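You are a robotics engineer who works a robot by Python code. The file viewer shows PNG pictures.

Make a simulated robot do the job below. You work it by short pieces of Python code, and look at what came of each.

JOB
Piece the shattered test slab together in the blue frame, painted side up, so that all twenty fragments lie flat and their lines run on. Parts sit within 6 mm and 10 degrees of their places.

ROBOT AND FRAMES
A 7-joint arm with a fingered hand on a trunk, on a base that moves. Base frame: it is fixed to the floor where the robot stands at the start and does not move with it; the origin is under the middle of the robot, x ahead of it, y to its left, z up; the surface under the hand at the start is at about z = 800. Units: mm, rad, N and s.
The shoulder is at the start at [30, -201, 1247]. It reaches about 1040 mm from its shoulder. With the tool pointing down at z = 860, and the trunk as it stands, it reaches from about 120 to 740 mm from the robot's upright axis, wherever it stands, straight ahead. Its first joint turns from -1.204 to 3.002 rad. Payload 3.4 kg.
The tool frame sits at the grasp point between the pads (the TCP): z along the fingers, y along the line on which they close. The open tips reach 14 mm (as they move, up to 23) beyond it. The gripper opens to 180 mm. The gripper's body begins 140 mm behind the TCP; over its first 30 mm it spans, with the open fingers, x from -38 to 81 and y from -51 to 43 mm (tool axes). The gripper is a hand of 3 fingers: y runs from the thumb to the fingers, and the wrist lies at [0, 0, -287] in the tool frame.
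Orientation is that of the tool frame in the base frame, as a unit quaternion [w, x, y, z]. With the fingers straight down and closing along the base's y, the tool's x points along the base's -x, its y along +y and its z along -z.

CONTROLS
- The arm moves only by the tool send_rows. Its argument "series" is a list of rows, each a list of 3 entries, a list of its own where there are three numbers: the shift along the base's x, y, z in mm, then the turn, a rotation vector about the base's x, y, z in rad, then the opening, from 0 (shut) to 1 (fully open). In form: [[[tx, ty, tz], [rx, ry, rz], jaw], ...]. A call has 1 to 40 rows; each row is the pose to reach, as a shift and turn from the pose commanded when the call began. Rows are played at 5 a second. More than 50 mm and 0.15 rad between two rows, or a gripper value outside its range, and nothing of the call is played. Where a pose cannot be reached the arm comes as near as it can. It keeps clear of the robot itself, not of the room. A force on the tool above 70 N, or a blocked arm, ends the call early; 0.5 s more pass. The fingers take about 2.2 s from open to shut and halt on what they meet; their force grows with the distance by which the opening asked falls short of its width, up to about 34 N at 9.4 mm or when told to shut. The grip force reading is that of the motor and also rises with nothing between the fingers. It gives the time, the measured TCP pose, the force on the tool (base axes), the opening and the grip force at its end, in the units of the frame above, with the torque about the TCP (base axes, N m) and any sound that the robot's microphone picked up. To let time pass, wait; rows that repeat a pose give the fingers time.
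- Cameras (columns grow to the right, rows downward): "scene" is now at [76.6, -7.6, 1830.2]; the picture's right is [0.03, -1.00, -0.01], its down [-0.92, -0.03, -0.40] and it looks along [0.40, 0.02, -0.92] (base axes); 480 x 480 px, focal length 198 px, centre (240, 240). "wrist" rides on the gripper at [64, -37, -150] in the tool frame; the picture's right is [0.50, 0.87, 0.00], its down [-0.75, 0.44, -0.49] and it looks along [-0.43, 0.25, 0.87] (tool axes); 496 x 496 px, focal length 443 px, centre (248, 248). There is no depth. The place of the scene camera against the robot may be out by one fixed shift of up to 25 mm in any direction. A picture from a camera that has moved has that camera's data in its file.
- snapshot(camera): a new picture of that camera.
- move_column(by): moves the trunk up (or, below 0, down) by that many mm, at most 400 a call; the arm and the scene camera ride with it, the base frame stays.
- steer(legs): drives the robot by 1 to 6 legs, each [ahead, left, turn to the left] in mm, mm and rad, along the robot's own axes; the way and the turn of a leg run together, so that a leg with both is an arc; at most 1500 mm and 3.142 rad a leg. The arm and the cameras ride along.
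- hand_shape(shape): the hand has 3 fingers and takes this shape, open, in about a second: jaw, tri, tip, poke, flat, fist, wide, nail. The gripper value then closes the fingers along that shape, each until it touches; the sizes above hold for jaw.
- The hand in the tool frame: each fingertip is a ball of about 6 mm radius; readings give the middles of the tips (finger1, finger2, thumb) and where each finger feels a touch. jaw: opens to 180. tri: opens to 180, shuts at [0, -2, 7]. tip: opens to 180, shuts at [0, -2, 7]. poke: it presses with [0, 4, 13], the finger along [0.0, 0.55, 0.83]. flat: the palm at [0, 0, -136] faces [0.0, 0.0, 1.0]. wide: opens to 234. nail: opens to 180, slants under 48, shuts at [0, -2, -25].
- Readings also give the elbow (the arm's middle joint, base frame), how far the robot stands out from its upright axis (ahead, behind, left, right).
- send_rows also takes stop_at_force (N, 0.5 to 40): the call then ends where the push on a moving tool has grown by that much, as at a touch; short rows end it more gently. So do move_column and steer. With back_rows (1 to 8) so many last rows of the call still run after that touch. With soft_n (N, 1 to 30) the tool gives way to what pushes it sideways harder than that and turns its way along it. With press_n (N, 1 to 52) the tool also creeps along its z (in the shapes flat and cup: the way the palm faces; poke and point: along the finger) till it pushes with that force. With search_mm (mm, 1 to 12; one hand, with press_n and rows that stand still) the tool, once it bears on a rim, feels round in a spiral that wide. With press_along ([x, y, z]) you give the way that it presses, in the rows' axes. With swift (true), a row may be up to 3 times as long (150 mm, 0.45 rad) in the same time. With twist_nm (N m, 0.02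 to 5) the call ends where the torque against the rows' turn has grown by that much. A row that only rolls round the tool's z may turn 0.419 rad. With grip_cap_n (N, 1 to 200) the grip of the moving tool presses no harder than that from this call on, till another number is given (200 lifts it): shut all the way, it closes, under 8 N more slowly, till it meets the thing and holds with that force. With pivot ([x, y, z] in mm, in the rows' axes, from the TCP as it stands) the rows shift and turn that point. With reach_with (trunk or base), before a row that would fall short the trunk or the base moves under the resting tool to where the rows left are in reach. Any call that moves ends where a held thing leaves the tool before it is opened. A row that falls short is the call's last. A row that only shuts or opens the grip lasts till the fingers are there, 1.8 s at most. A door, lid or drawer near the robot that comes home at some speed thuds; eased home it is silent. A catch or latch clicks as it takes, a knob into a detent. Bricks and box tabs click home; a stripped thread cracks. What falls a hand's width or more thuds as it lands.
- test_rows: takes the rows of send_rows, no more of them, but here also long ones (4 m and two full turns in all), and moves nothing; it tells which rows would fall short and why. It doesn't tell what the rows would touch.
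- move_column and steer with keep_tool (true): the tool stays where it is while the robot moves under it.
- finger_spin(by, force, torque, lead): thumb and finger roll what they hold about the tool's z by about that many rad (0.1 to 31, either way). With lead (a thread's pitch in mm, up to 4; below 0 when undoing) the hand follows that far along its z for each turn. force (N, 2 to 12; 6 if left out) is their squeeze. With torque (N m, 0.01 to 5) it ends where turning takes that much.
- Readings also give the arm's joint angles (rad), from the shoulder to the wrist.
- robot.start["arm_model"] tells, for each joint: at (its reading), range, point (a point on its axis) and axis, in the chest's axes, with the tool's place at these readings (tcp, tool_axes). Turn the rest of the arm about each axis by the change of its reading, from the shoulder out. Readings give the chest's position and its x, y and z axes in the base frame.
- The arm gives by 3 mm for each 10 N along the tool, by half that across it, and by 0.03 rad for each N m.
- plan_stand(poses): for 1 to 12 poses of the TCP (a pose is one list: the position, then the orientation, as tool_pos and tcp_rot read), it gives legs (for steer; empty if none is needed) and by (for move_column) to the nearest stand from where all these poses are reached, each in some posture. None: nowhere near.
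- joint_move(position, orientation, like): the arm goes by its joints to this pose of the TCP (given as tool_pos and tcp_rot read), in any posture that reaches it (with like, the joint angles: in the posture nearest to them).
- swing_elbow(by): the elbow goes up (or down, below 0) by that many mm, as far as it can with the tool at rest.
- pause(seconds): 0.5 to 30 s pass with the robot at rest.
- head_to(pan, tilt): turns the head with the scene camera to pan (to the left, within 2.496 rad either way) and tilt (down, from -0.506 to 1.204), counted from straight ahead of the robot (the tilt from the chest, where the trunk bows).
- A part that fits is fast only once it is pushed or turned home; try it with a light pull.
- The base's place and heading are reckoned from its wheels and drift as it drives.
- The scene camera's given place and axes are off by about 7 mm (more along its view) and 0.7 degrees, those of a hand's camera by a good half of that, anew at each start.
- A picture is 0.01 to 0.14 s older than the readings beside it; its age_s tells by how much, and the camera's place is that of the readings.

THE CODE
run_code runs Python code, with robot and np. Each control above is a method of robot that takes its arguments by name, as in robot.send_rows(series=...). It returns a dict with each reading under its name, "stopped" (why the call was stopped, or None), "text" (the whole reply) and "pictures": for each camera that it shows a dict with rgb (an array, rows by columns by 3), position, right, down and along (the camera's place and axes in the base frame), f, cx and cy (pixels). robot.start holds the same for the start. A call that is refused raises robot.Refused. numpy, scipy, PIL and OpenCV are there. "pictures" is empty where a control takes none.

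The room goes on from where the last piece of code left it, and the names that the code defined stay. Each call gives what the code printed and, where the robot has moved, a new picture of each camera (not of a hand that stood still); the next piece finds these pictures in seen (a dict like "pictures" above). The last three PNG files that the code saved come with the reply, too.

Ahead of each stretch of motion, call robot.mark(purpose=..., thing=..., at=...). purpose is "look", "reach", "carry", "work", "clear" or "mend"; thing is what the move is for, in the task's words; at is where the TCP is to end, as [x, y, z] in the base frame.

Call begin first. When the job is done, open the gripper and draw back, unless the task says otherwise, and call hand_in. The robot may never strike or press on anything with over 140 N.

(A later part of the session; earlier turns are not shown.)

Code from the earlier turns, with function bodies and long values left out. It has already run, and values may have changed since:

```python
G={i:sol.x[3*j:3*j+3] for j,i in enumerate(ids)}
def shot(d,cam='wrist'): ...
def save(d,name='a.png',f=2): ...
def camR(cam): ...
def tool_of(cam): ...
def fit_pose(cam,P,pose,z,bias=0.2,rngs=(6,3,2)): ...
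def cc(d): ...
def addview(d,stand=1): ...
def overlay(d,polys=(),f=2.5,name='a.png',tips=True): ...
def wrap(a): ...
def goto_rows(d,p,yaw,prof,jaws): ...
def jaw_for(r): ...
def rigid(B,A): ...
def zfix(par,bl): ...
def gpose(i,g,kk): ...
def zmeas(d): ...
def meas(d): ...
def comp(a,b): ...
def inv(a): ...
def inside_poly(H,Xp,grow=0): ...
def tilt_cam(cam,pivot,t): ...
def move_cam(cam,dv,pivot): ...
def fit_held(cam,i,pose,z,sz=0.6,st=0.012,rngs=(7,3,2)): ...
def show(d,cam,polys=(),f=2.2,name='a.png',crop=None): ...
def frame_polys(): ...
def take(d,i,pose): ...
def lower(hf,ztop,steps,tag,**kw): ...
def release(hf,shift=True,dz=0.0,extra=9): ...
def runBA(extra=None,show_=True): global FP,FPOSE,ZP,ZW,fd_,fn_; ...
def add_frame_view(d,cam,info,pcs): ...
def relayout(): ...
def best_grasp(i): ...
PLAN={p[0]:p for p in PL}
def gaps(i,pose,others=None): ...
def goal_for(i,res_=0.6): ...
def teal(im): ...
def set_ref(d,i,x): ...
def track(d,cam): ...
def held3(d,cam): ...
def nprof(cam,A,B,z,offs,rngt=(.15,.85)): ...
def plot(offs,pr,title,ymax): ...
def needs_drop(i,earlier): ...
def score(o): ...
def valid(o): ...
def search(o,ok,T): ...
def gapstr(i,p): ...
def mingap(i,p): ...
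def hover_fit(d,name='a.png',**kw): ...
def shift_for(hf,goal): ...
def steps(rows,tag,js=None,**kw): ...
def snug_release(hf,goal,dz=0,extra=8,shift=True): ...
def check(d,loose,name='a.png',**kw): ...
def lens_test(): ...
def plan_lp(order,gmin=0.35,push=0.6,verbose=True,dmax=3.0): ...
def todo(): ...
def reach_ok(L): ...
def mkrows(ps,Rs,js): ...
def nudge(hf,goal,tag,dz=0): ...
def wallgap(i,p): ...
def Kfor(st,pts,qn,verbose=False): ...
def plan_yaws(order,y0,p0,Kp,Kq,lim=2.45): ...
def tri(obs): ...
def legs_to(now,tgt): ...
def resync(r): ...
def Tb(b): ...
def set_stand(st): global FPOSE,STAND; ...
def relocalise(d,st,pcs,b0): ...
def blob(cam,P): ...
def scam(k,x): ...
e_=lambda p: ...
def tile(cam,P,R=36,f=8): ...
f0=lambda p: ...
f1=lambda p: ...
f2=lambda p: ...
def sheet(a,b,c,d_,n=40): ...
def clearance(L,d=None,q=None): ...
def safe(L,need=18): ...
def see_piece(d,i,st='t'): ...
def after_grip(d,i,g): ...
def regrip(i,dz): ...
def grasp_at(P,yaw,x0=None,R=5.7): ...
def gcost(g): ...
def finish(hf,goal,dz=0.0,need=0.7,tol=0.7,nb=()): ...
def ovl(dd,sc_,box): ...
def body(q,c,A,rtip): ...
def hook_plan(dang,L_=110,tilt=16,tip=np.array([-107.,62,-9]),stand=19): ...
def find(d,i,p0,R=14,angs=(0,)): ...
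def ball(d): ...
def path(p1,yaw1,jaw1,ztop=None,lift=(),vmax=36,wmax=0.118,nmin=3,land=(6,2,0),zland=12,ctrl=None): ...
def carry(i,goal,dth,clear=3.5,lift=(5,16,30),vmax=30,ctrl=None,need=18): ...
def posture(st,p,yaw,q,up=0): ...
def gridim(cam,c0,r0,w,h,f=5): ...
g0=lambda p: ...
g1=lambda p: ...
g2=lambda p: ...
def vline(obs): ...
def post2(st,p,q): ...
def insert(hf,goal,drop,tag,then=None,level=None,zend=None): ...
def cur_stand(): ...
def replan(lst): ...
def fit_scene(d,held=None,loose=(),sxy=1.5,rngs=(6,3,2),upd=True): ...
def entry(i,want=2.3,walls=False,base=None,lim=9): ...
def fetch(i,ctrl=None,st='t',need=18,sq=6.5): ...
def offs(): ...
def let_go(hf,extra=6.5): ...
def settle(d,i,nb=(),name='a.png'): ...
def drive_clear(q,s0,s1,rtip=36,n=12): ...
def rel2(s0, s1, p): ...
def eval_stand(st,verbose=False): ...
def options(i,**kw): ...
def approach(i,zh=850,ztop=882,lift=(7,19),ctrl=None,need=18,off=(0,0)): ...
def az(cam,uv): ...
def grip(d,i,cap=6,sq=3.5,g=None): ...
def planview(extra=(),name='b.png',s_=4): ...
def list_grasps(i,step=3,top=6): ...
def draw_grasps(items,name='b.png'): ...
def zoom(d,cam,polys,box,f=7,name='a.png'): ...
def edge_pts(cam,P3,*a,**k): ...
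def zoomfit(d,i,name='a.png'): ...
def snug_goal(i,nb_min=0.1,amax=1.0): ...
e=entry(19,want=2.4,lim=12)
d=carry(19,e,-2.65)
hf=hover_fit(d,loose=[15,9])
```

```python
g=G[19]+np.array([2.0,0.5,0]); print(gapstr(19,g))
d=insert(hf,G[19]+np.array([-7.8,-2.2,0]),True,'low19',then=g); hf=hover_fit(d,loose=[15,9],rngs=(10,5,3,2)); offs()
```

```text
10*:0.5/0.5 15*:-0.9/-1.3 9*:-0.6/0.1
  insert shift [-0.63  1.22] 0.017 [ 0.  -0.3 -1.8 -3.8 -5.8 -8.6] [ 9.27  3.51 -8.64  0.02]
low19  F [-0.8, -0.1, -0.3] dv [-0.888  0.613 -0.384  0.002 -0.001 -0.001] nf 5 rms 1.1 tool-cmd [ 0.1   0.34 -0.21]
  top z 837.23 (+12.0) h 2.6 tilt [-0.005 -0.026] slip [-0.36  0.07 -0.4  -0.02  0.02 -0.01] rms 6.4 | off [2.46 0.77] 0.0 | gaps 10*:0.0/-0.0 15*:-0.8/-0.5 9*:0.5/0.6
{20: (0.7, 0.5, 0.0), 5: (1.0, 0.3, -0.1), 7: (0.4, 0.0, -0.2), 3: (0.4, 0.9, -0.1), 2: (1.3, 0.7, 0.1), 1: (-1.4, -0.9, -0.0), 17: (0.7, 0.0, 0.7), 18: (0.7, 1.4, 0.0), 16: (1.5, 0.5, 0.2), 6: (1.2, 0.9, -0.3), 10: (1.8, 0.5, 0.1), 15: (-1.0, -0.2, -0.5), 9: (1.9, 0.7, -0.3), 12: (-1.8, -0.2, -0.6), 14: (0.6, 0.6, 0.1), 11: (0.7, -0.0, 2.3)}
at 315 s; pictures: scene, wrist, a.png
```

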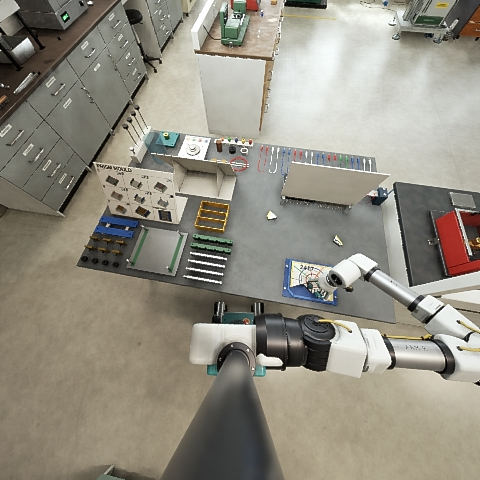

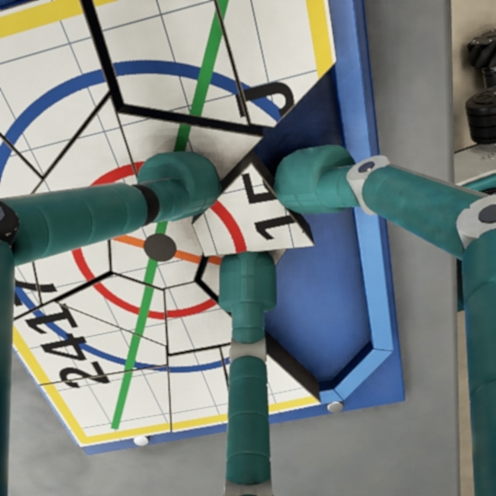

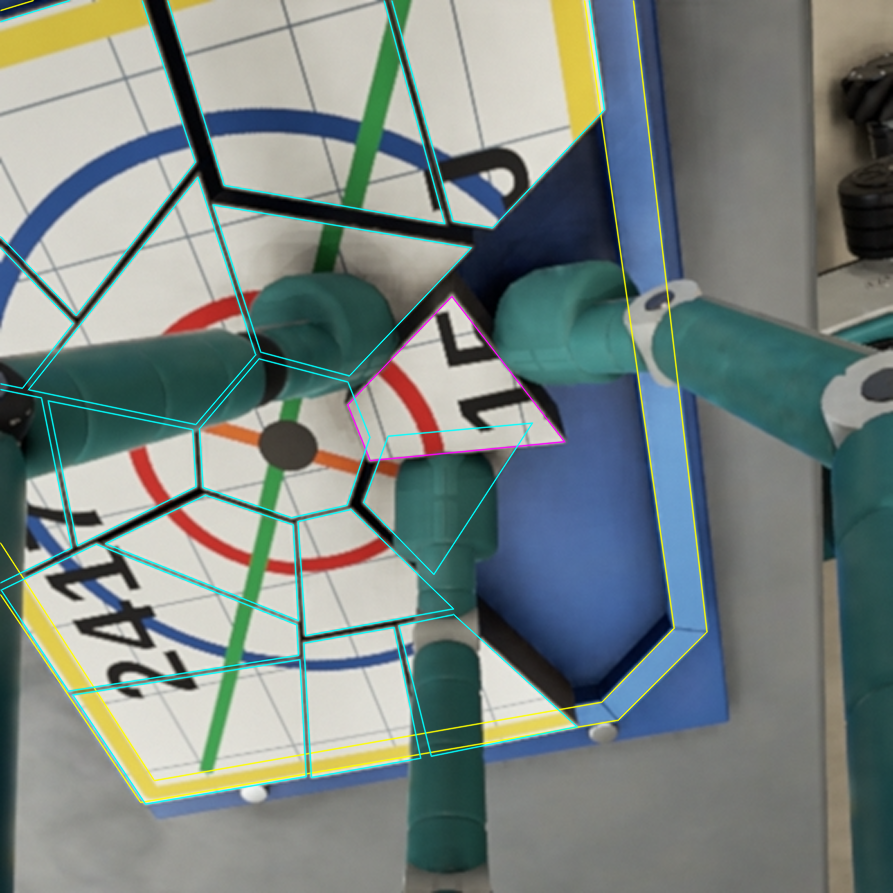

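```python
d=let_go(hf); _=settle(d,19,nb=[15,9]); options(13); options(8); list_grasps(13); list_grasps(8)
```

```text
drop shift [-0.29 -1.22] -0.2
rel19 F [0.12, 0.27, -0.23] gap 35.2 dv [-0.863  0.579 -0.405  0.002 -0.001 -0.001] nf 5 {'F': 1.1, 20: 1.1, 5: 0.2, 7: 0.7, 3: 0.3, 2: 0.3, 1: 0.3, 17: 0.6, 18: 1.0, 16: 0.2, 6: 0.4, 10: 0.5, 15: 0.8, 9: 0.7, 12: 0.6, 14: 0.4, 11: 0.5, 19: 0.6} tool-cmd [ 0.25  0.19 -0.14]
   19 off [ 2.19 -0.49] -0.1 gaps 10*:0.5/0.4 15*:0.5/0.6 9*:0.0/0.0 | z +0.06 tilt [-0.011 -0.005]
   15 off [-0.89 -0.3 ] -0.3 gaps 10*:2.7/2.5 17*:2.5/2.1 19*:0.6/0.5 | z -1.27 tilt [0.024 0.02 ]
   9 off [2.01 0.34] -0.2 gaps 10*:0.8/0.7 19*:0.0/0.0 6*:0.0/0.1 12*:2.6/2.8 1*:3.3/3.3 | z -0.55 tilt [-0.022 -0.014]
{20: (0.7, 0.5, 0.0), 5: (1.0, 0.3, -0.1), 7: (0.4, 0.0, -0.2), 3: (0.4, 0.9, -0.1), 2: (1.3, 0.7, 0.1), 1: (-1.4, -0.9, -0.0), 17: (0.7, 0.0, 0.7), 18: (0.7, 1.4, 0.1), 16: (1.5, 0.4, 0.3), 6: (1.3, 0.8, -0.2), 10: (1.9, 0.5, 0.2), 15: (-0.9, -0.3, -0.3), 9: (2.0, 0.3, -0.2), 12: (-1.8, -0.2, -0.6), 14: (0.7, 0.6, 0.1), 11: (0.7, -0.0, 2.3), 19: (2.2, -0.5, -0.1)}
13 -1 -1.63 27 {'post': (26, 'block', 23), 'counter': (111, 'finger', 26)} j7 2.93 j4 1.29 dth 0.24
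13 0 0.46 15 {'post': (26, 'block', 13), 'counter': (111, 'finger', 14)} j7 0.83 j4 1.28 dth 0.24
13 1 2.56 22 {'post': (26, 'block', 18), 'counter': (111, 'finger', 21)} j7 -1.26 j4 1.28 dth 0.24
13 2 4.65 39 {'post': (40, 'block', 30)} j7 -2.95 j4 1.52 dth 0.24
8 -1 -1.79 28 {} j7 2.95 j4 1.3 dth -2.18
8 0 0.31 15 {'board': (116, 'block', 10)} j7 1.31 j4 1.22 dth -2.18
8 1 2.4 20 {'board': (84, 'camera', 15)} j7 -0.78 j4 1.22 dth -2.18
8 2 4.5 38 {'board': (116, 'block', 33)} j7 -2.88 j4 1.22 dth -2.18
13 12 r 29.3 vm 14.1 ang 26 w 0.29 [0 4 2] mu 0.4 0.57 [0.83 0.66 1.  ] 1.56
13 15 r 28.9 vm 15.4 ang 23 w 0.3 [0 4 2] mu 0.3 0.49 [0.83 0.66 1.  ] 1.19
13 18 r 28.6 vm 16.5 ang 20 w 0.3 [0 4 2] mu 0.3 0.41 [0.83 0.66 1.  ] 1.15
13 21 r 28.4 vm 17.6 ang 17 w 0.31 [0 4 2] mu 0.2 0.34 [0.83 0.66 1.  ] 0.8
13 24 r 28.2 vm 18.7 ang 14 w 0.31 [0 4 2] mu 0.1 0.27 [0.83 0.66 1.  ] 0.46
13 27 r 28.2 vm 19.8 ang 13 w 0.3 [0 4 2] mu 0.05 0.22 [0.83 0.66 1.  ] 0.28
13 30 r 28.2 vm 20.7 ang 16 w 0.29 [0 4 2] mu 0.05 0.29 [0.83 0.66 1.  ] 0.33
13 33 r 28.3 vm 19.0 ang 19 w 0.28 [0 4 2] mu 0.2 0.37 [0.83 0.66 1.  ] 0.82
13 36 r 28.4 vm 17.3 ang 22 w 0.27 [0 4 2] mu 0.2 0.44 [0.83 0.66 1.  ] 0.86
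13 39 r 28.7 vm 15.7 ang 25 w 0.26 [0 4 2] mu 0.3 0.52 [0.83 0.66 1.  ] 1.21
13 42 r 29.0 vm 13.9 ang 28 w 0.25 [0 4 2] mu 0.4 0.6 [0.83 0.66 1.  ] 1.62
13 87 r 39.1 vm -2.5 ang 24 w 0.31 [1 4 3] mu 0.05 0.44 [1.   0.85 0.46] 1.68
8 9 r 20.7 vm 14.7 ang 27 w 0.07 [0 3 2] mu 0.3 0.61 [0.85 0.4  1.  ] 1.53
8 12 r 20.6 vm 16.3 ang 24 w 0.09 [0 3 2] mu 0.2 0.52 [0.85 0.4  1.  ] 1.1
8 15 r 20.5 vm 17.8 ang 21 w 0.1 [0 3 2] mu 0.2 0.43 [0.85 0.4  1.  ] 1.0
8 18 r 20.4 vm 17.2 ang 22 w 0.12 [0 3 2] mu 0.05 0.38 [0.85 0.4  1.  ] 0.47
8 21 r 20.4 vm 15.7 ang 25 w 0.13 [0 3 2] mu 0.05 0.46 [0.85 0.4  1.  ] 0.48
8 24 r 20.5 vm 14.2 ang 28 w 0.15 [0 3 2] mu 0.2 0.55 [0.85 0.4  1.  ] 1.0
8 27 r 20.6 vm 12.7 ang 31 w 0.16 [0 3 2] mu 0.2 0.65 [0.85 0.4  1.  ] 1.11
8 30 r 20.7 vm 11.1 ang 34 w 0.17 [0 3 2] mu 0.3 0.75 [0.85 0.4  1.  ] 1.54
at 317 s; pictures: scene, wrist, a.png
```

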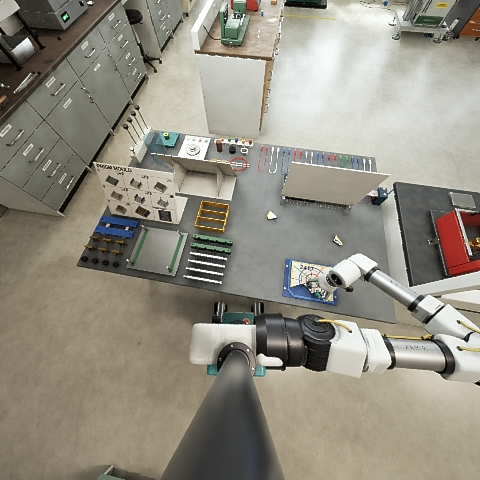

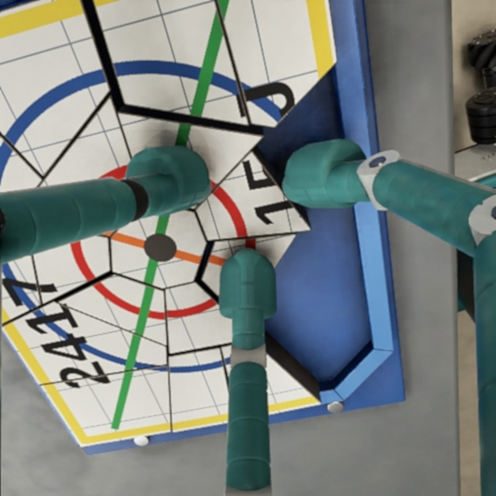

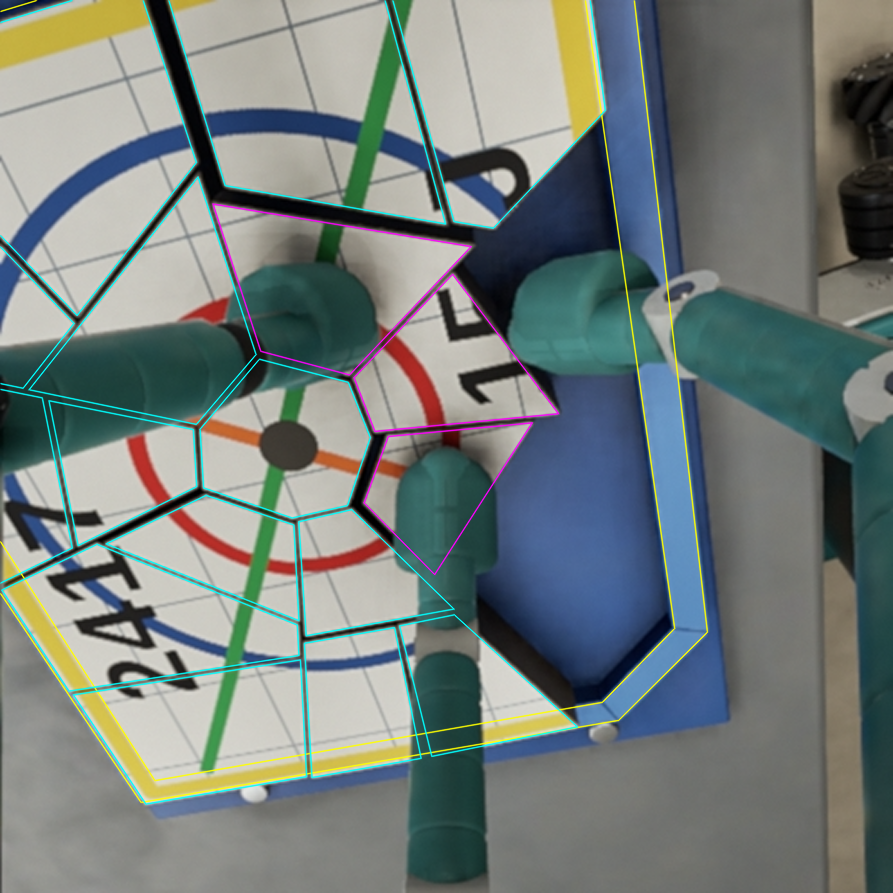

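```python
PLAN[8]=(8,1,2.4,-2.18); d=fetch(8); zoomfit(d,8,'b.png')
```

```text
clearance {'board': (84, 'camera', 15)} q [ 0.97  1.24 -0.99  1.24 -1.75  1.49 -0.77] [ 389. -204. 1173.]
pre 8 None q [0.97, 1.251, -0.991, 1.276, -1.756, 1.489, -0.74] elbow [388.8, -206.5, 1174.2] meas-cmd [ 1.3  0.4 -0. ]
seen 8 0.72 [ 0.186  0.039 -0.001] [-0.   0.   1.2 -0.3 -0.   0.   0.1  0. ]
gap, margin [1.8727 2.1271] rms 0.155
  v [-0.169 -0.037 -0.202  0.    -0.     0.   ] res 0.44
grip: gap 27.1 want 28.8 gf 7.1 touch [[13.3, 8.7, 6.7], [-12.1, 9.4, 7.3], [1.1, -13.9, 7.3]] F [0.06, 0.12, 0.07] meas-cmd [ 0.8  1.8 -2.1]
  moved [-0.956  0.349 -0.026] tilt [ 0.004 -0.001] h vis 1.81 h read 1.11 res 0.5
at 324 s; pictures: scene, wrist, b.png
```

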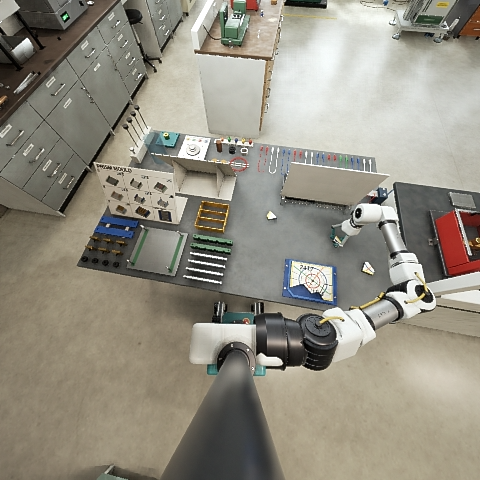

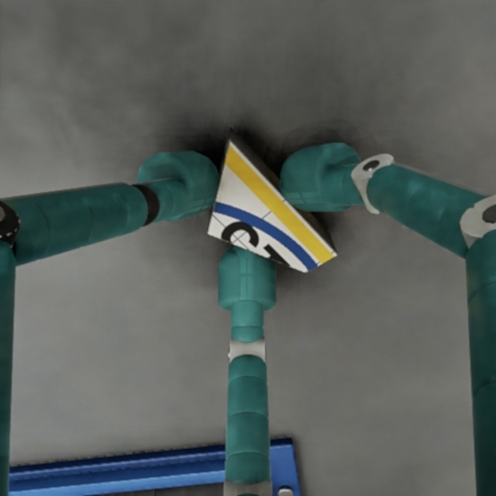

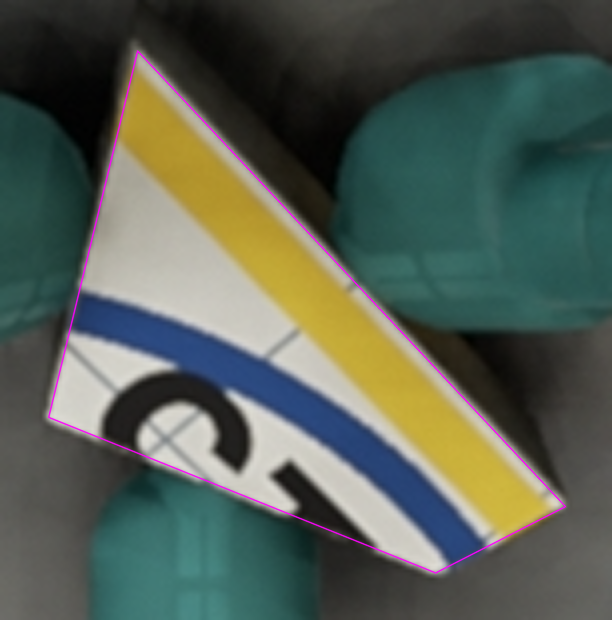

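```python
g8=snug_goal(8); e=entry(8,want=2.8); d=carry(8,e,-2.18); hf=hover_fit(d,loose=[19,15])
```

```text
snug [1.6 1.  0. ] 1*:0.7/0.7 19*:0.6/0.7 9*:1.4/1.4 w3:2.6/2.6
entry 8 (np.float64(-1.5), np.float64(1.5)) 1*:2.8/2.9 19*:3.3/3.4 9*:3.5/3.6 w3:-0.5/-0.5
  clearance {'board': (86, 'camera', 2)} q [ 0.71  1.91 -1.26  2.34 -1.77  1.    1.94] [ 208. -242. 1333.]
hov 8 None q [0.747, 1.904, -1.262, 2.351, -1.763, 1.037, 1.955] gf 7.7 gap 27.4
hov8  F [0.4, -0.5, -0.7] dv [ 0.219 -0.37  -0.302  0.    -0.004 -0.001] nf 7 rms 2.6 tool-cmd [-0.54 -0.12 -0.24]
  top z 845.53 (+20.3) h 2.2 tilt [-0.006 -0.008] slip [-0.06 -0.76 -0.41  0.    0.01  0.03] rms 7.4 | off [-1.63  0.45] 1.4 | gaps 1*:1.3/2.0 19*:3.4/4.6 9*:2.8/2.9 w3:-1.4/0.2
at 329 s; pictures: scene, wrist, a.png
```

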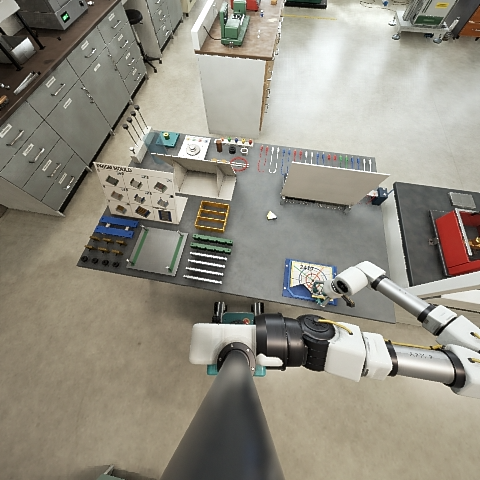

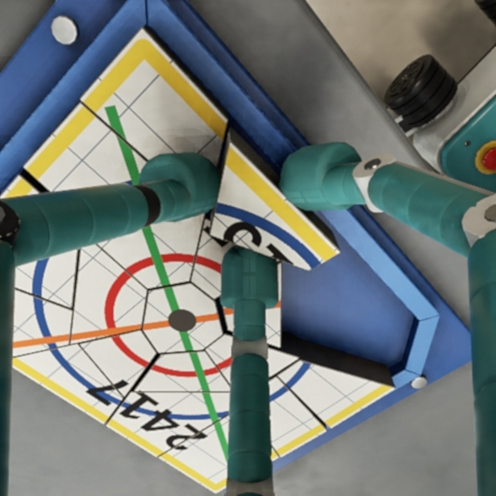

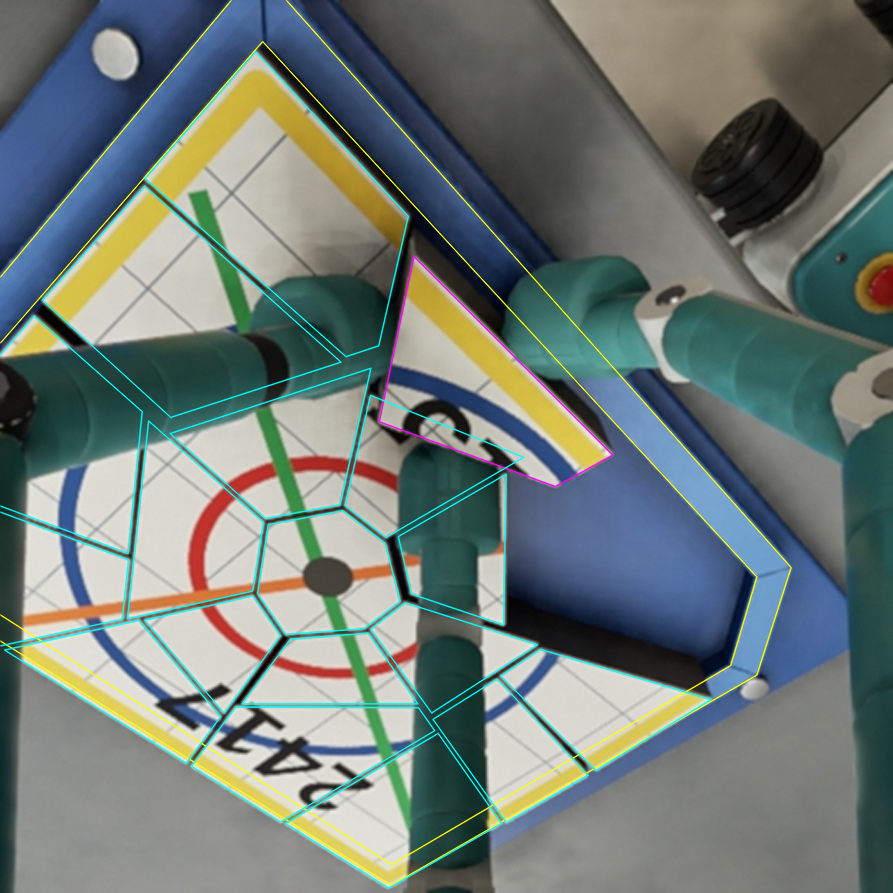

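```python
g=G[8]+np.array([1.1,0.0,0]); print(gapstr(8,g))
d=insert(hf,G[8]+np.array([-1.6,1.5,0]),True,'low8',then=g); hf=hover_fit(d,loose=[19,1],rngs=(10,5,3,2))
```

```text
1*:0.1/0.1 19*:1.5/1.7 9*:0.7/0.8 w3:2.1/2.1
  insert shift [-0.1   0.95] -0.025 [ 0.  -0.5 -2.  -4.  -6.  -8.5] [ 2.54 -0.66 -8.52 -0.02]
low8  F [0.1, -0.2, 0.0] dv [ 1.343  0.132  0.023 -0.    -0.003 -0.003] nf 7 rms 1.3 tool-cmd [-1.18  0.13 -0.99]
  top z 836.10 (+10.9) h 2.4 tilt [-0.007 -0.012] slip [-0.38 -0.53 -0.58  0.    0.01  0.02] rms 6.9 | off [0.8  0.41] -0.6 | gaps 1*:0.7/0.5 19*:1.8/1.6 9*:1.1/1.1 w3:2.1/1.5
at 331 s; pictures: scene, wrist, a.png
```

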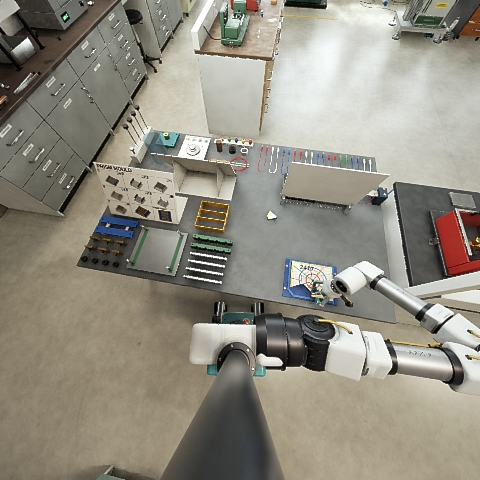

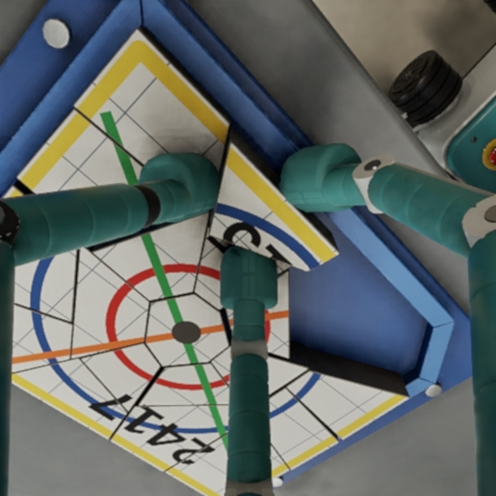

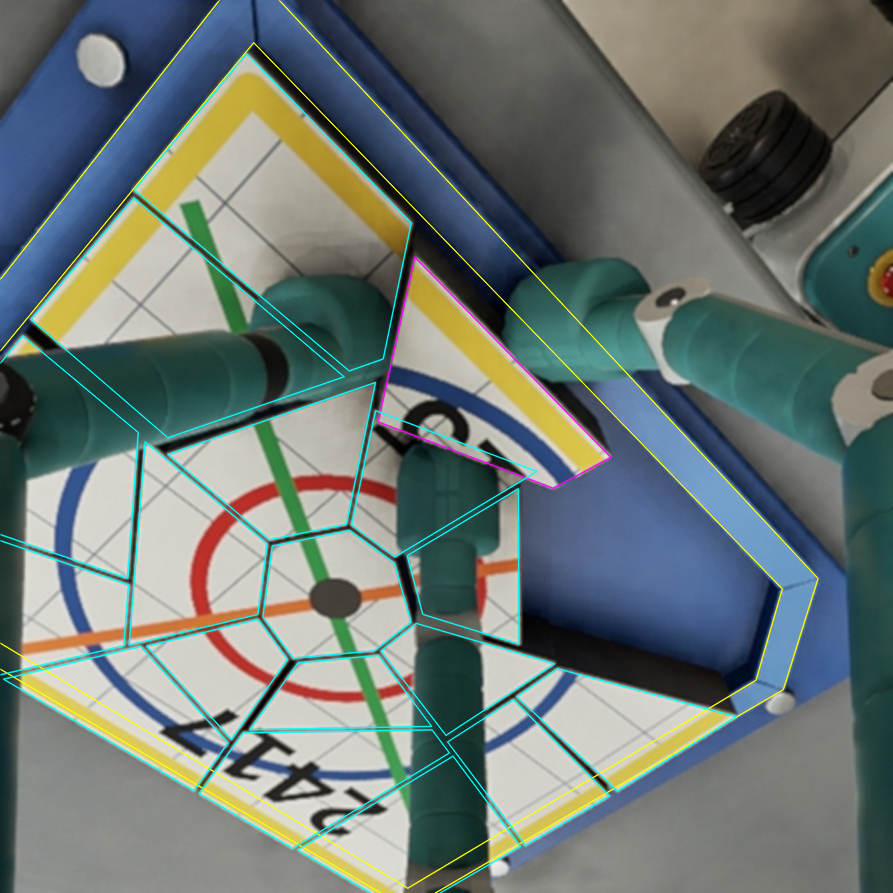

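```python
d=let_go(hf); _=settle(d,8,nb=[19,15]); options(13); planview()
```

```text
drop shift [-1.16  0.39] 1.9
rel8 F [-0.05, 0.09, -0.58] gap 35.8 dv [ 1.446  0.164  0.016  0.    -0.003 -0.003] nf 7 {'F': 1.2, 20: 1.1, 5: 0.5, 7: 0.8, 3: 0.8, 2: 0.5, 1: 0.5, 17: 0.6, 18: 1.3, 16: 0.7, 6: 1.1, 10: 1.0, 15: 1.3, 9: 1.0, 12: 0.5, 14: 0.1, 11: 0.7, 19: 0.4, 8: 0.8} tool-cmd [-1.13  0.18 -0.78]
   8 off [-0.35  0.78] 1.3 gaps 1*:0.8/1.4 19*:2.1/3.1 9*:2.3/2.4 w3:-0.1/1.4 | z -0.49 tilt [-0.001  0.001]
   19 off [ 2.07 -0.26] -0.0 gaps 10*:0.5/0.5 15*:0.6/0.6 9*:0.0/0.2 8*:3.1/2.1 | z -0.45 tilt [-0.003 -0.008]
   15 off [-0.8  -0.03] -0.2 gaps 10*:2.6/2.5 17*:2.3/2.0 19*:0.6/0.6 | z -0.43 tilt [-0.006  0.007]
{20: (0.8, 0.5, 0.0), 5: (1.0, 0.3, -0.1), 7: (0.3, 0.1, -0.2), 3: (0.5, 0.9, -0.1), 2: (1.3, 0.6, 0.1), 1: (-1.5, -0.7, -0.0), 17: (0.7, 0.0, 0.7), 18: (0.7, 1.4, 0.1), 16: (1.5, 0.4, 0.2), 6: (1.3, 0.9, -0.1), 10: (1.8, 0.7, 0.0), 15: (-0.8, -0.0, -0.2), 9: (1.9, 0.4, -0.3), 12: (-1.9, -0.1, -0.6), 14: (0.6, 0.5, 0.1), 11: (0.7, 0.0, 2.3), 19: (2.1, -0.3, -0.0), 8: (-0.3, 0.8, 1.3)}
13 -2 -3.72 40 {'post': (108, 'hand', 30)} j7 2.95 j4 1.94 dth 0.24
13 -1 -1.63 22 {'post': (26, 'block', 18), 'counter': (111, 'finger', 21)} j7 2.92 j4 1.29 dth 0.24
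13 0 0.46 15 {'post': (26, 'block', 13), 'counter': (111, 'finger', 14)} j7 0.83 j4 1.28 dth 0.24
13 1 2.56 26 {'post': (26, 'block', 22), 'counter': (111, 'finger', 25)} j7 -1.26 j4 1.28 dth 0.24
at 332 s; pictures: scene, wrist, a.png, b.png
```

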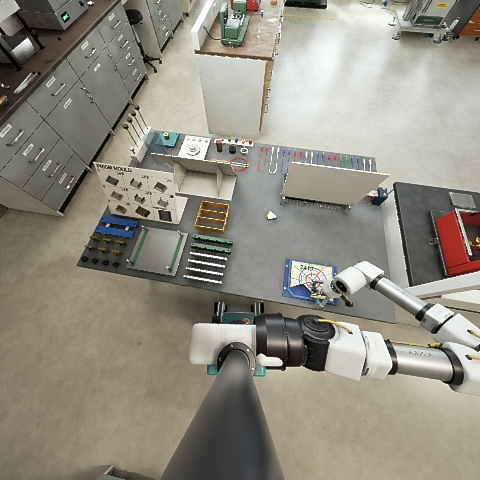

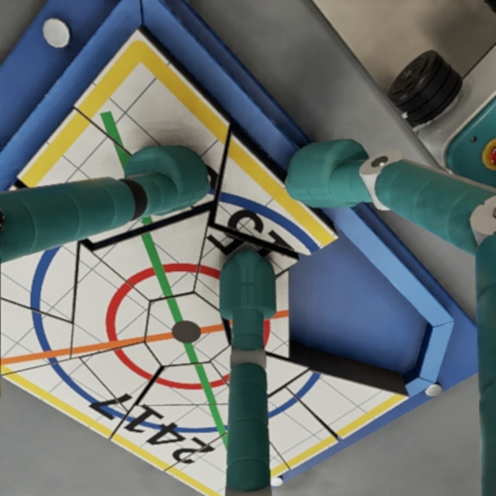

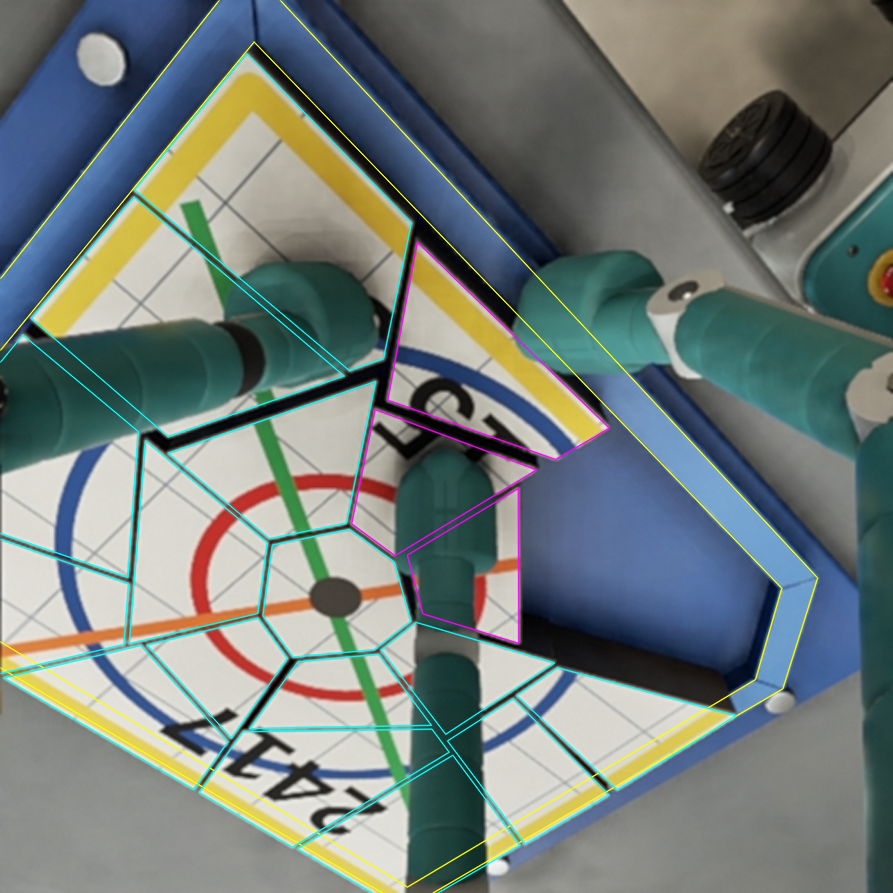

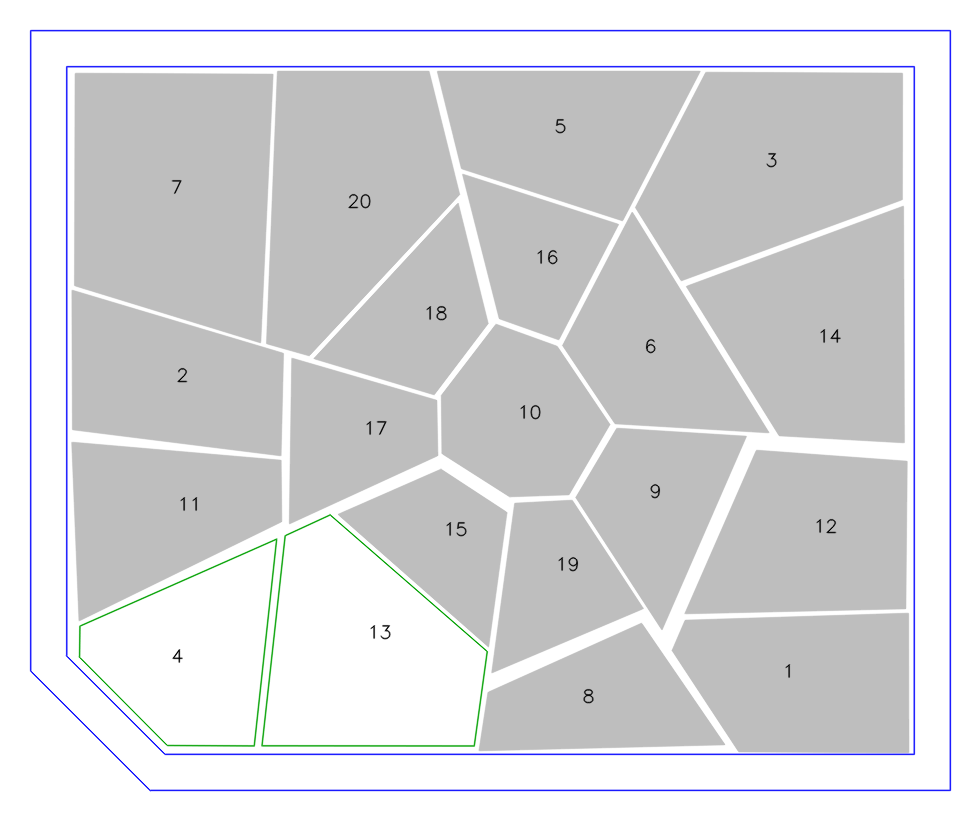

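```python
PLAN[13]=(13,0,0.46,0.24); d=fetch(13); zoomfit(d,13,'b.png')
```

```text
clearance {'post': (26, 'block', 12), 'counter': (118, 'finger', 12)} q [ 0.79  1.67 -1.17  1.31 -1.39  1.2   0.84] [ 266. -248. 1262.]
pre 13 None q [0.796, 1.682, -1.168, 1.344, -1.398, 1.201, 0.866] elbow [261.6, -247.1, 1266.1] meas-cmd [ 0.   0.9 -1.5]
seen 13 0.81 [ 0.145 -0.464 -0.001] [-0.8 -0.6 -0.2 -0.2 -0.3 -0.2 -0.8 -0.6 -0.7 -0.7]
gap, margin [1.8724 2.1531] rms 0.16
  v [-0.273 -0.102  1.096  0.001 -0.     0.   ] res 0.62
grip: gap 43.0 want 44.2 gf 8.1 touch [[20.1, 11.1, 6.3], [-20.9, 10.9, 6.6], [-0.3, -22.3, 7.8]] F [-0.45, 0.09, -0.14] meas-cmd [ 0.3 -0.5 -1.3]
  moved [ 0.14  -0.708  0.002] tilt [-0.002 -0.002] h vis 1.71 h read 2.81 res 0.1
at 338 s; pictures: scene, wrist, b.png
```

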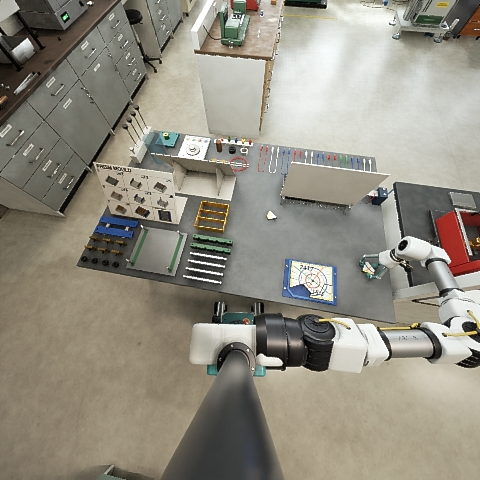

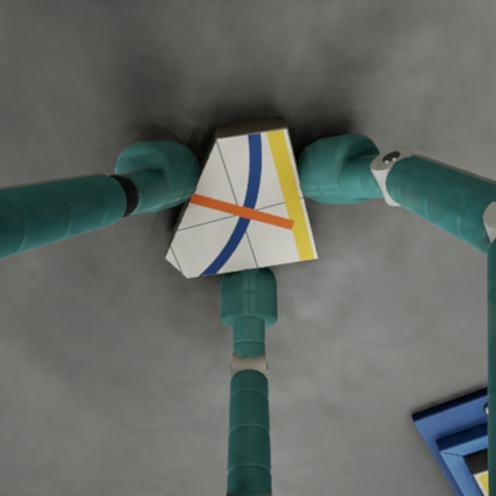

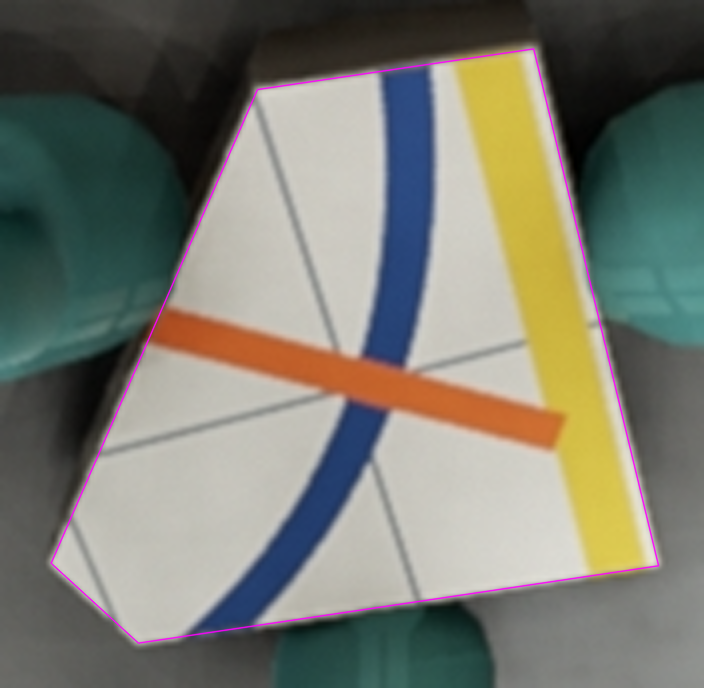

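```python
e=entry(13,want=2.5); d_=carry(13,e,0.24)
if d_ is not None: d=d_; hf=hover_fit(d,loose=[15,8])
```

```text
entry 13 (np.float64(-3.0), np.float64(3.0)) 8*:2.8/2.9 15*:4.4/4.6 17*:2.7/2.7 19*:3.3/3.3 w3:-1.9/-2.0
  clearance {'post': (25, 'block', 2), 'counter': (115, 'finger', 0)} q [ 0.73  1.71 -1.15  2.43 -1.85  1.2   1.75] [ 258. -250. 1273.]
hov 13 None q [0.721, 1.703, -1.134, 2.44, -1.852, 1.216, 1.763] gf 7.8 gap 42.7
hov13  F [1.1, -0.7, -0.7] dv [ 0.391  0.162 -0.4    0.    -0.003  0.   ] nf 4 rms 0.8 tool-cmd [-0.47 -0.68 -0.37]
  top z 846.73 (+21.5) h 1.7 tilt [ 0.005 -0.008] slip [ 0.25 -0.72  0.    0.01  0.    0.  ] rms 6.0 | off [-2.24  0.24] -0.1 | gaps 8*:0.4/0.5 15*:2.1/2.3 17*:3.2/3.1 19*:0.8/0.8 w3:-1.1/-1.3
at 343 s; pictures: scene, wrist, a.png
```

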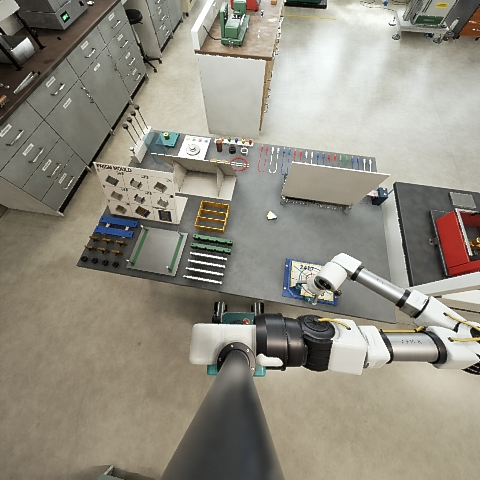

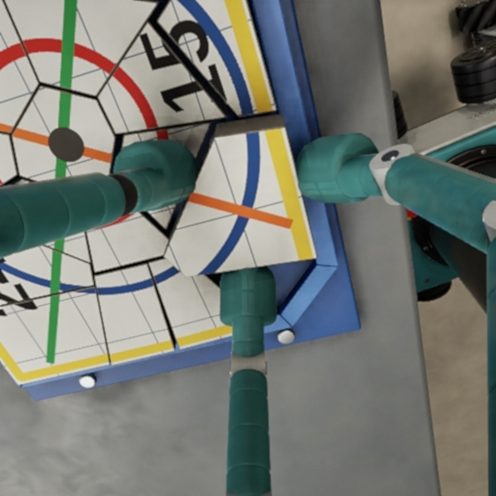

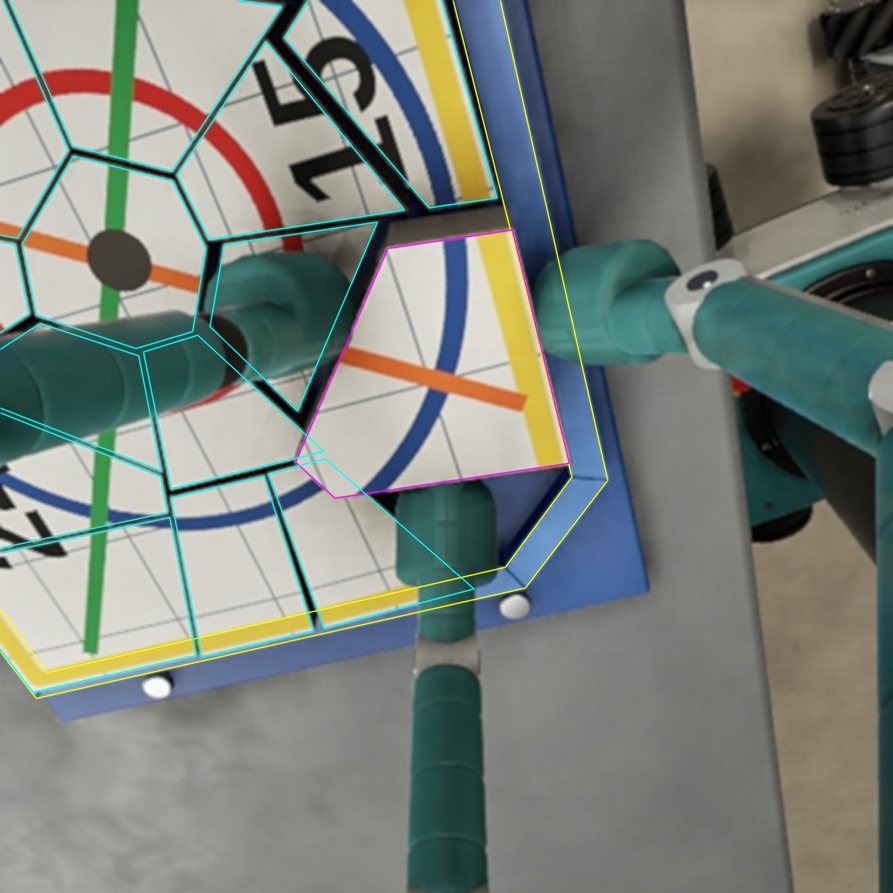

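```python
g=G[13]+np.array([1.3,-0.8,0]); print(gapstr(13,g))
d=insert(hf,G[13]+np.array([-2.8,2.9,0]),True,'low13',then=g); hf=hover_fit(d,loose=[15,8,19],rngs=(10,5,3,2)); offs()
```

```text
8*:-0.2/-0.1 15*:-1.3/-1.0 17*:0.4/0.3 19*:0.2/0.2 w3:2.4/2.3
  insert shift [-0.46  2.68] 0.002 [-0.9 -1.7 -3.2 -5.2 -7.2 -9.2] [ 3.49 -1.19 -9.19  0.  ]
low13  F [0.0, -0.1, -0.2] dv [ 1.049  0.288 -0.793 -0.001 -0.003  0.001] nf 5 rms 1.3 tool-cmd [-0.34 -0.05 -1.09]
  top z 836.72 (+11.5) h 1.8 tilt [ 0.005 -0.007] slip [ 0.25 -0.65 -0.08  0.01  0.    0.  ] rms 5.4 | off [ 1.36 -0.11] -0.1 | gaps 8*:0.5/0.6 15*:-0.0/0.1 17*:0.3/0.3 19*:1.0/1.0 w3:2.4/2.3
{20: (0.8, 0.5, 0.0), 5: (1.0, 0.3, -0.1), 7: (0.4, 0.1, -0.2), 3: (0.6, 0.9, -0.1), 2: (1.2, 0.9, 0.3), 1: (-1.5, -0.8, -0.0), 17: (1.0, 0.0, 0.5), 18: (0.8, 1.3, 0.2), 16: (1.6, 0.4, 0.3), 6: (1.3, 0.9, -0.1), 10: (2.0, 0.6, -0.0), 15: (-0.2, -0.9, -0.2), 9: (2.2, 0.4, -0.2), 12: (-1.9, -0.1, -0.6), 14: (0.6, 0.5, 0.1), 11: (0.6, -0.1, 2.4), 19: (2.3, -0.5, -0.1), 8: (-0.1, 0.6, 1.4)}
at 345 s; pictures: scene, wrist, a.png
```

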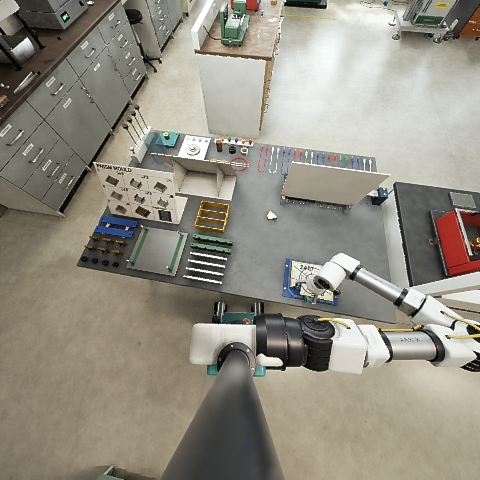

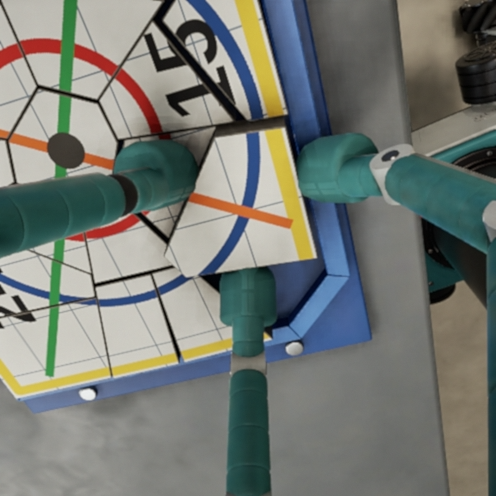

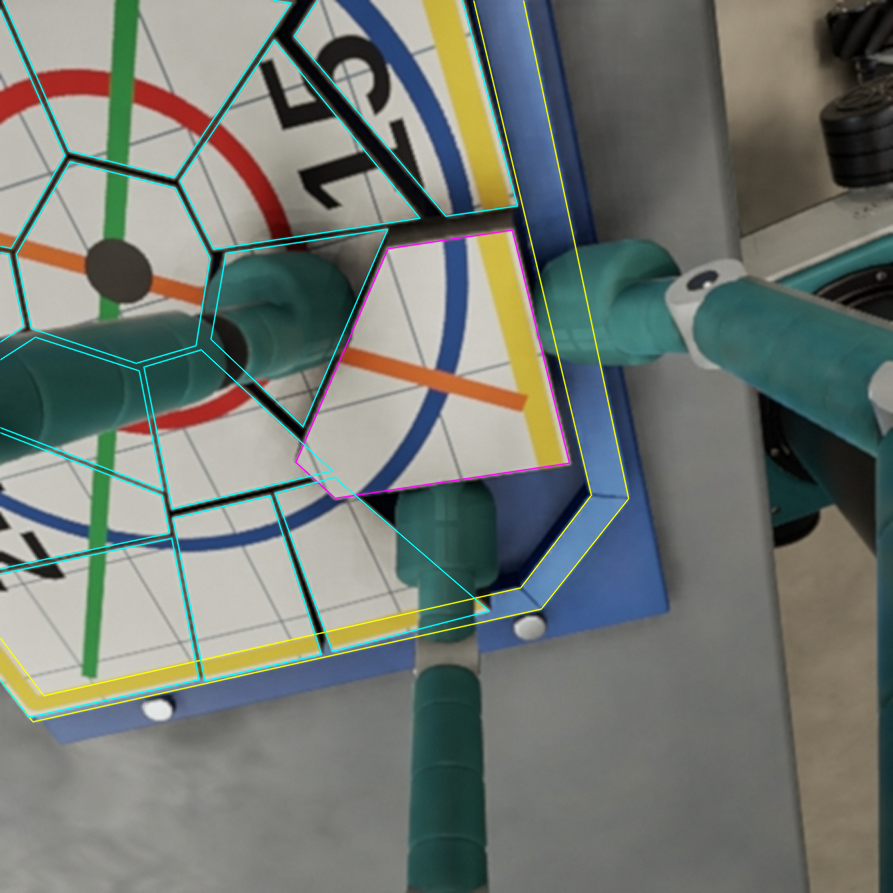

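```python
d=nudge(hf,G[13]+np.array([1.4,-1.2,0]),'snug13'); hf=hover_fit(d,loose=[15,8,19],name='b.png')
assert wallgap(13,hf['now'])>1.2
d=let_go(hf); _=settle(d,13,nb=[15,8,19]); planview(); print(gapstr(4,G[4])); g4=snug_goal(4)
```

```text
nudge [-0.01 -1.09] 0.001
snug13  F [0.8, 0.3, -2.2] dv [ 0.042  0.458 -0.323  0.001 -0.001  0.   ] nf 5 rms 2.2 tool-cmd [-0.26 -0.1  -0.56]
  top z 837.34 (+12.1) h 1.7 tilt [ 0.01 -0.01] slip [ 0.59 -0.86  0.    0.01  0.01 -0.01] rms 5.2 | off [ 1.8  -1.31] -0.9 | gaps 8*:0.4/0.3 15*:-0.5/-0.6 17*:0.6/0.4 19*:0.1/0.0 w3:3.3/2.4
  drop shift [-1.04  0.2 ] 0.3
rel13 F [-0.06, 0.43, -0.25] gap 50.2 dv [ 0.451 -0.039 -0.77   0.001 -0.001  0.002] nf 6 {'F': 0.7, 20: 0.9, 7: 0.4, 2: 0.4, 17: 0.4, 18: 0.1, 16: 0.1, 6: 0.3, 10: 0.4, 15: 2.4, 9: 0.5, 11: 0.2, 19: 0.6, 8: 0.4, 13: 0.4} tool-cmd [ 0.52  0.52 -0.69]
   13 off [ 0.77 -1.14] -0.6 gaps 8*:0.4/0.4 15*:1.1/1.2 17*:1.4/1.3 19*:0.2/0.1 w3:2.1/1.5 | z +0.15 tilt [-0.001 -0.004]
   15 off [ 1.46 -1.  ] -0.7 gaps 10*:0.4/0.1 17*:0.8/0.5 19*:0.6/0.2 13*:1.2/1.1 | z -1.00 tilt [-0.019 -0.007]
   8 off [-0.19 -0.2 ] 1.5 gaps 13*:0.4/0.4 1*:-0.2/0.6 19*:2.2/3.3 9*:1.8/1.9 w3:-0.0/1.7 | z -0.23 tilt [ 0.001 -0.015]
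   19 off [ 2.16 -0.67] 0.1 gaps 10*:0.5/0.6 15*:0.2/0.6 9*:-0.0/0.0 8*:3.3/2.2 13*:0.1/0.2 | z +0.07 tilt [-0.001 -0.013]
{20: (0.8, 0.5, 0.0), 5: (1.0, 0.3, -0.1), 7: (0.4, 0.1, -0.2), 3: (0.6, 0.9, -0.1), 2: (1.2, 0.9, 0.3), 1: (-1.5, -0.8, -0.0), 17: (1.0, 0.1, 0.2), 18: (0.8, 1.3, 0.2), 16: (1.6, 0.4, 0.3), 6: (1.3, 0.9, -0.1), 10: (2.0, 0.7, -0.1), 15: (1.5, -1.0, -0.7), 9: (2.2, 0.3, -0.1), 12: (-1.9, -0.1, -0.6), 14: (0.6, 0.5, 0.1), 11: (0.6, -0.1, 2.4), 19: (2.2, -0.7, 0.1), 8: (-0.2, -0.2, 1.5), 13: (0.8, -1.1, -0.6)}
11*:2.2/-0.1 13*:1.6/2.1 w1:2.2/2.2 w2:0.9/0.9 w3:1.1/1.0
snug [ 0.6 -1.6  0. ] 11*:2.3/0.1 13*:0.1/0.6 w1:3.8/3.8 w2:2.5/2.4 w3:1.7/1.6
at 347 s; pictures: scene, wrist, a.png, b.png
```

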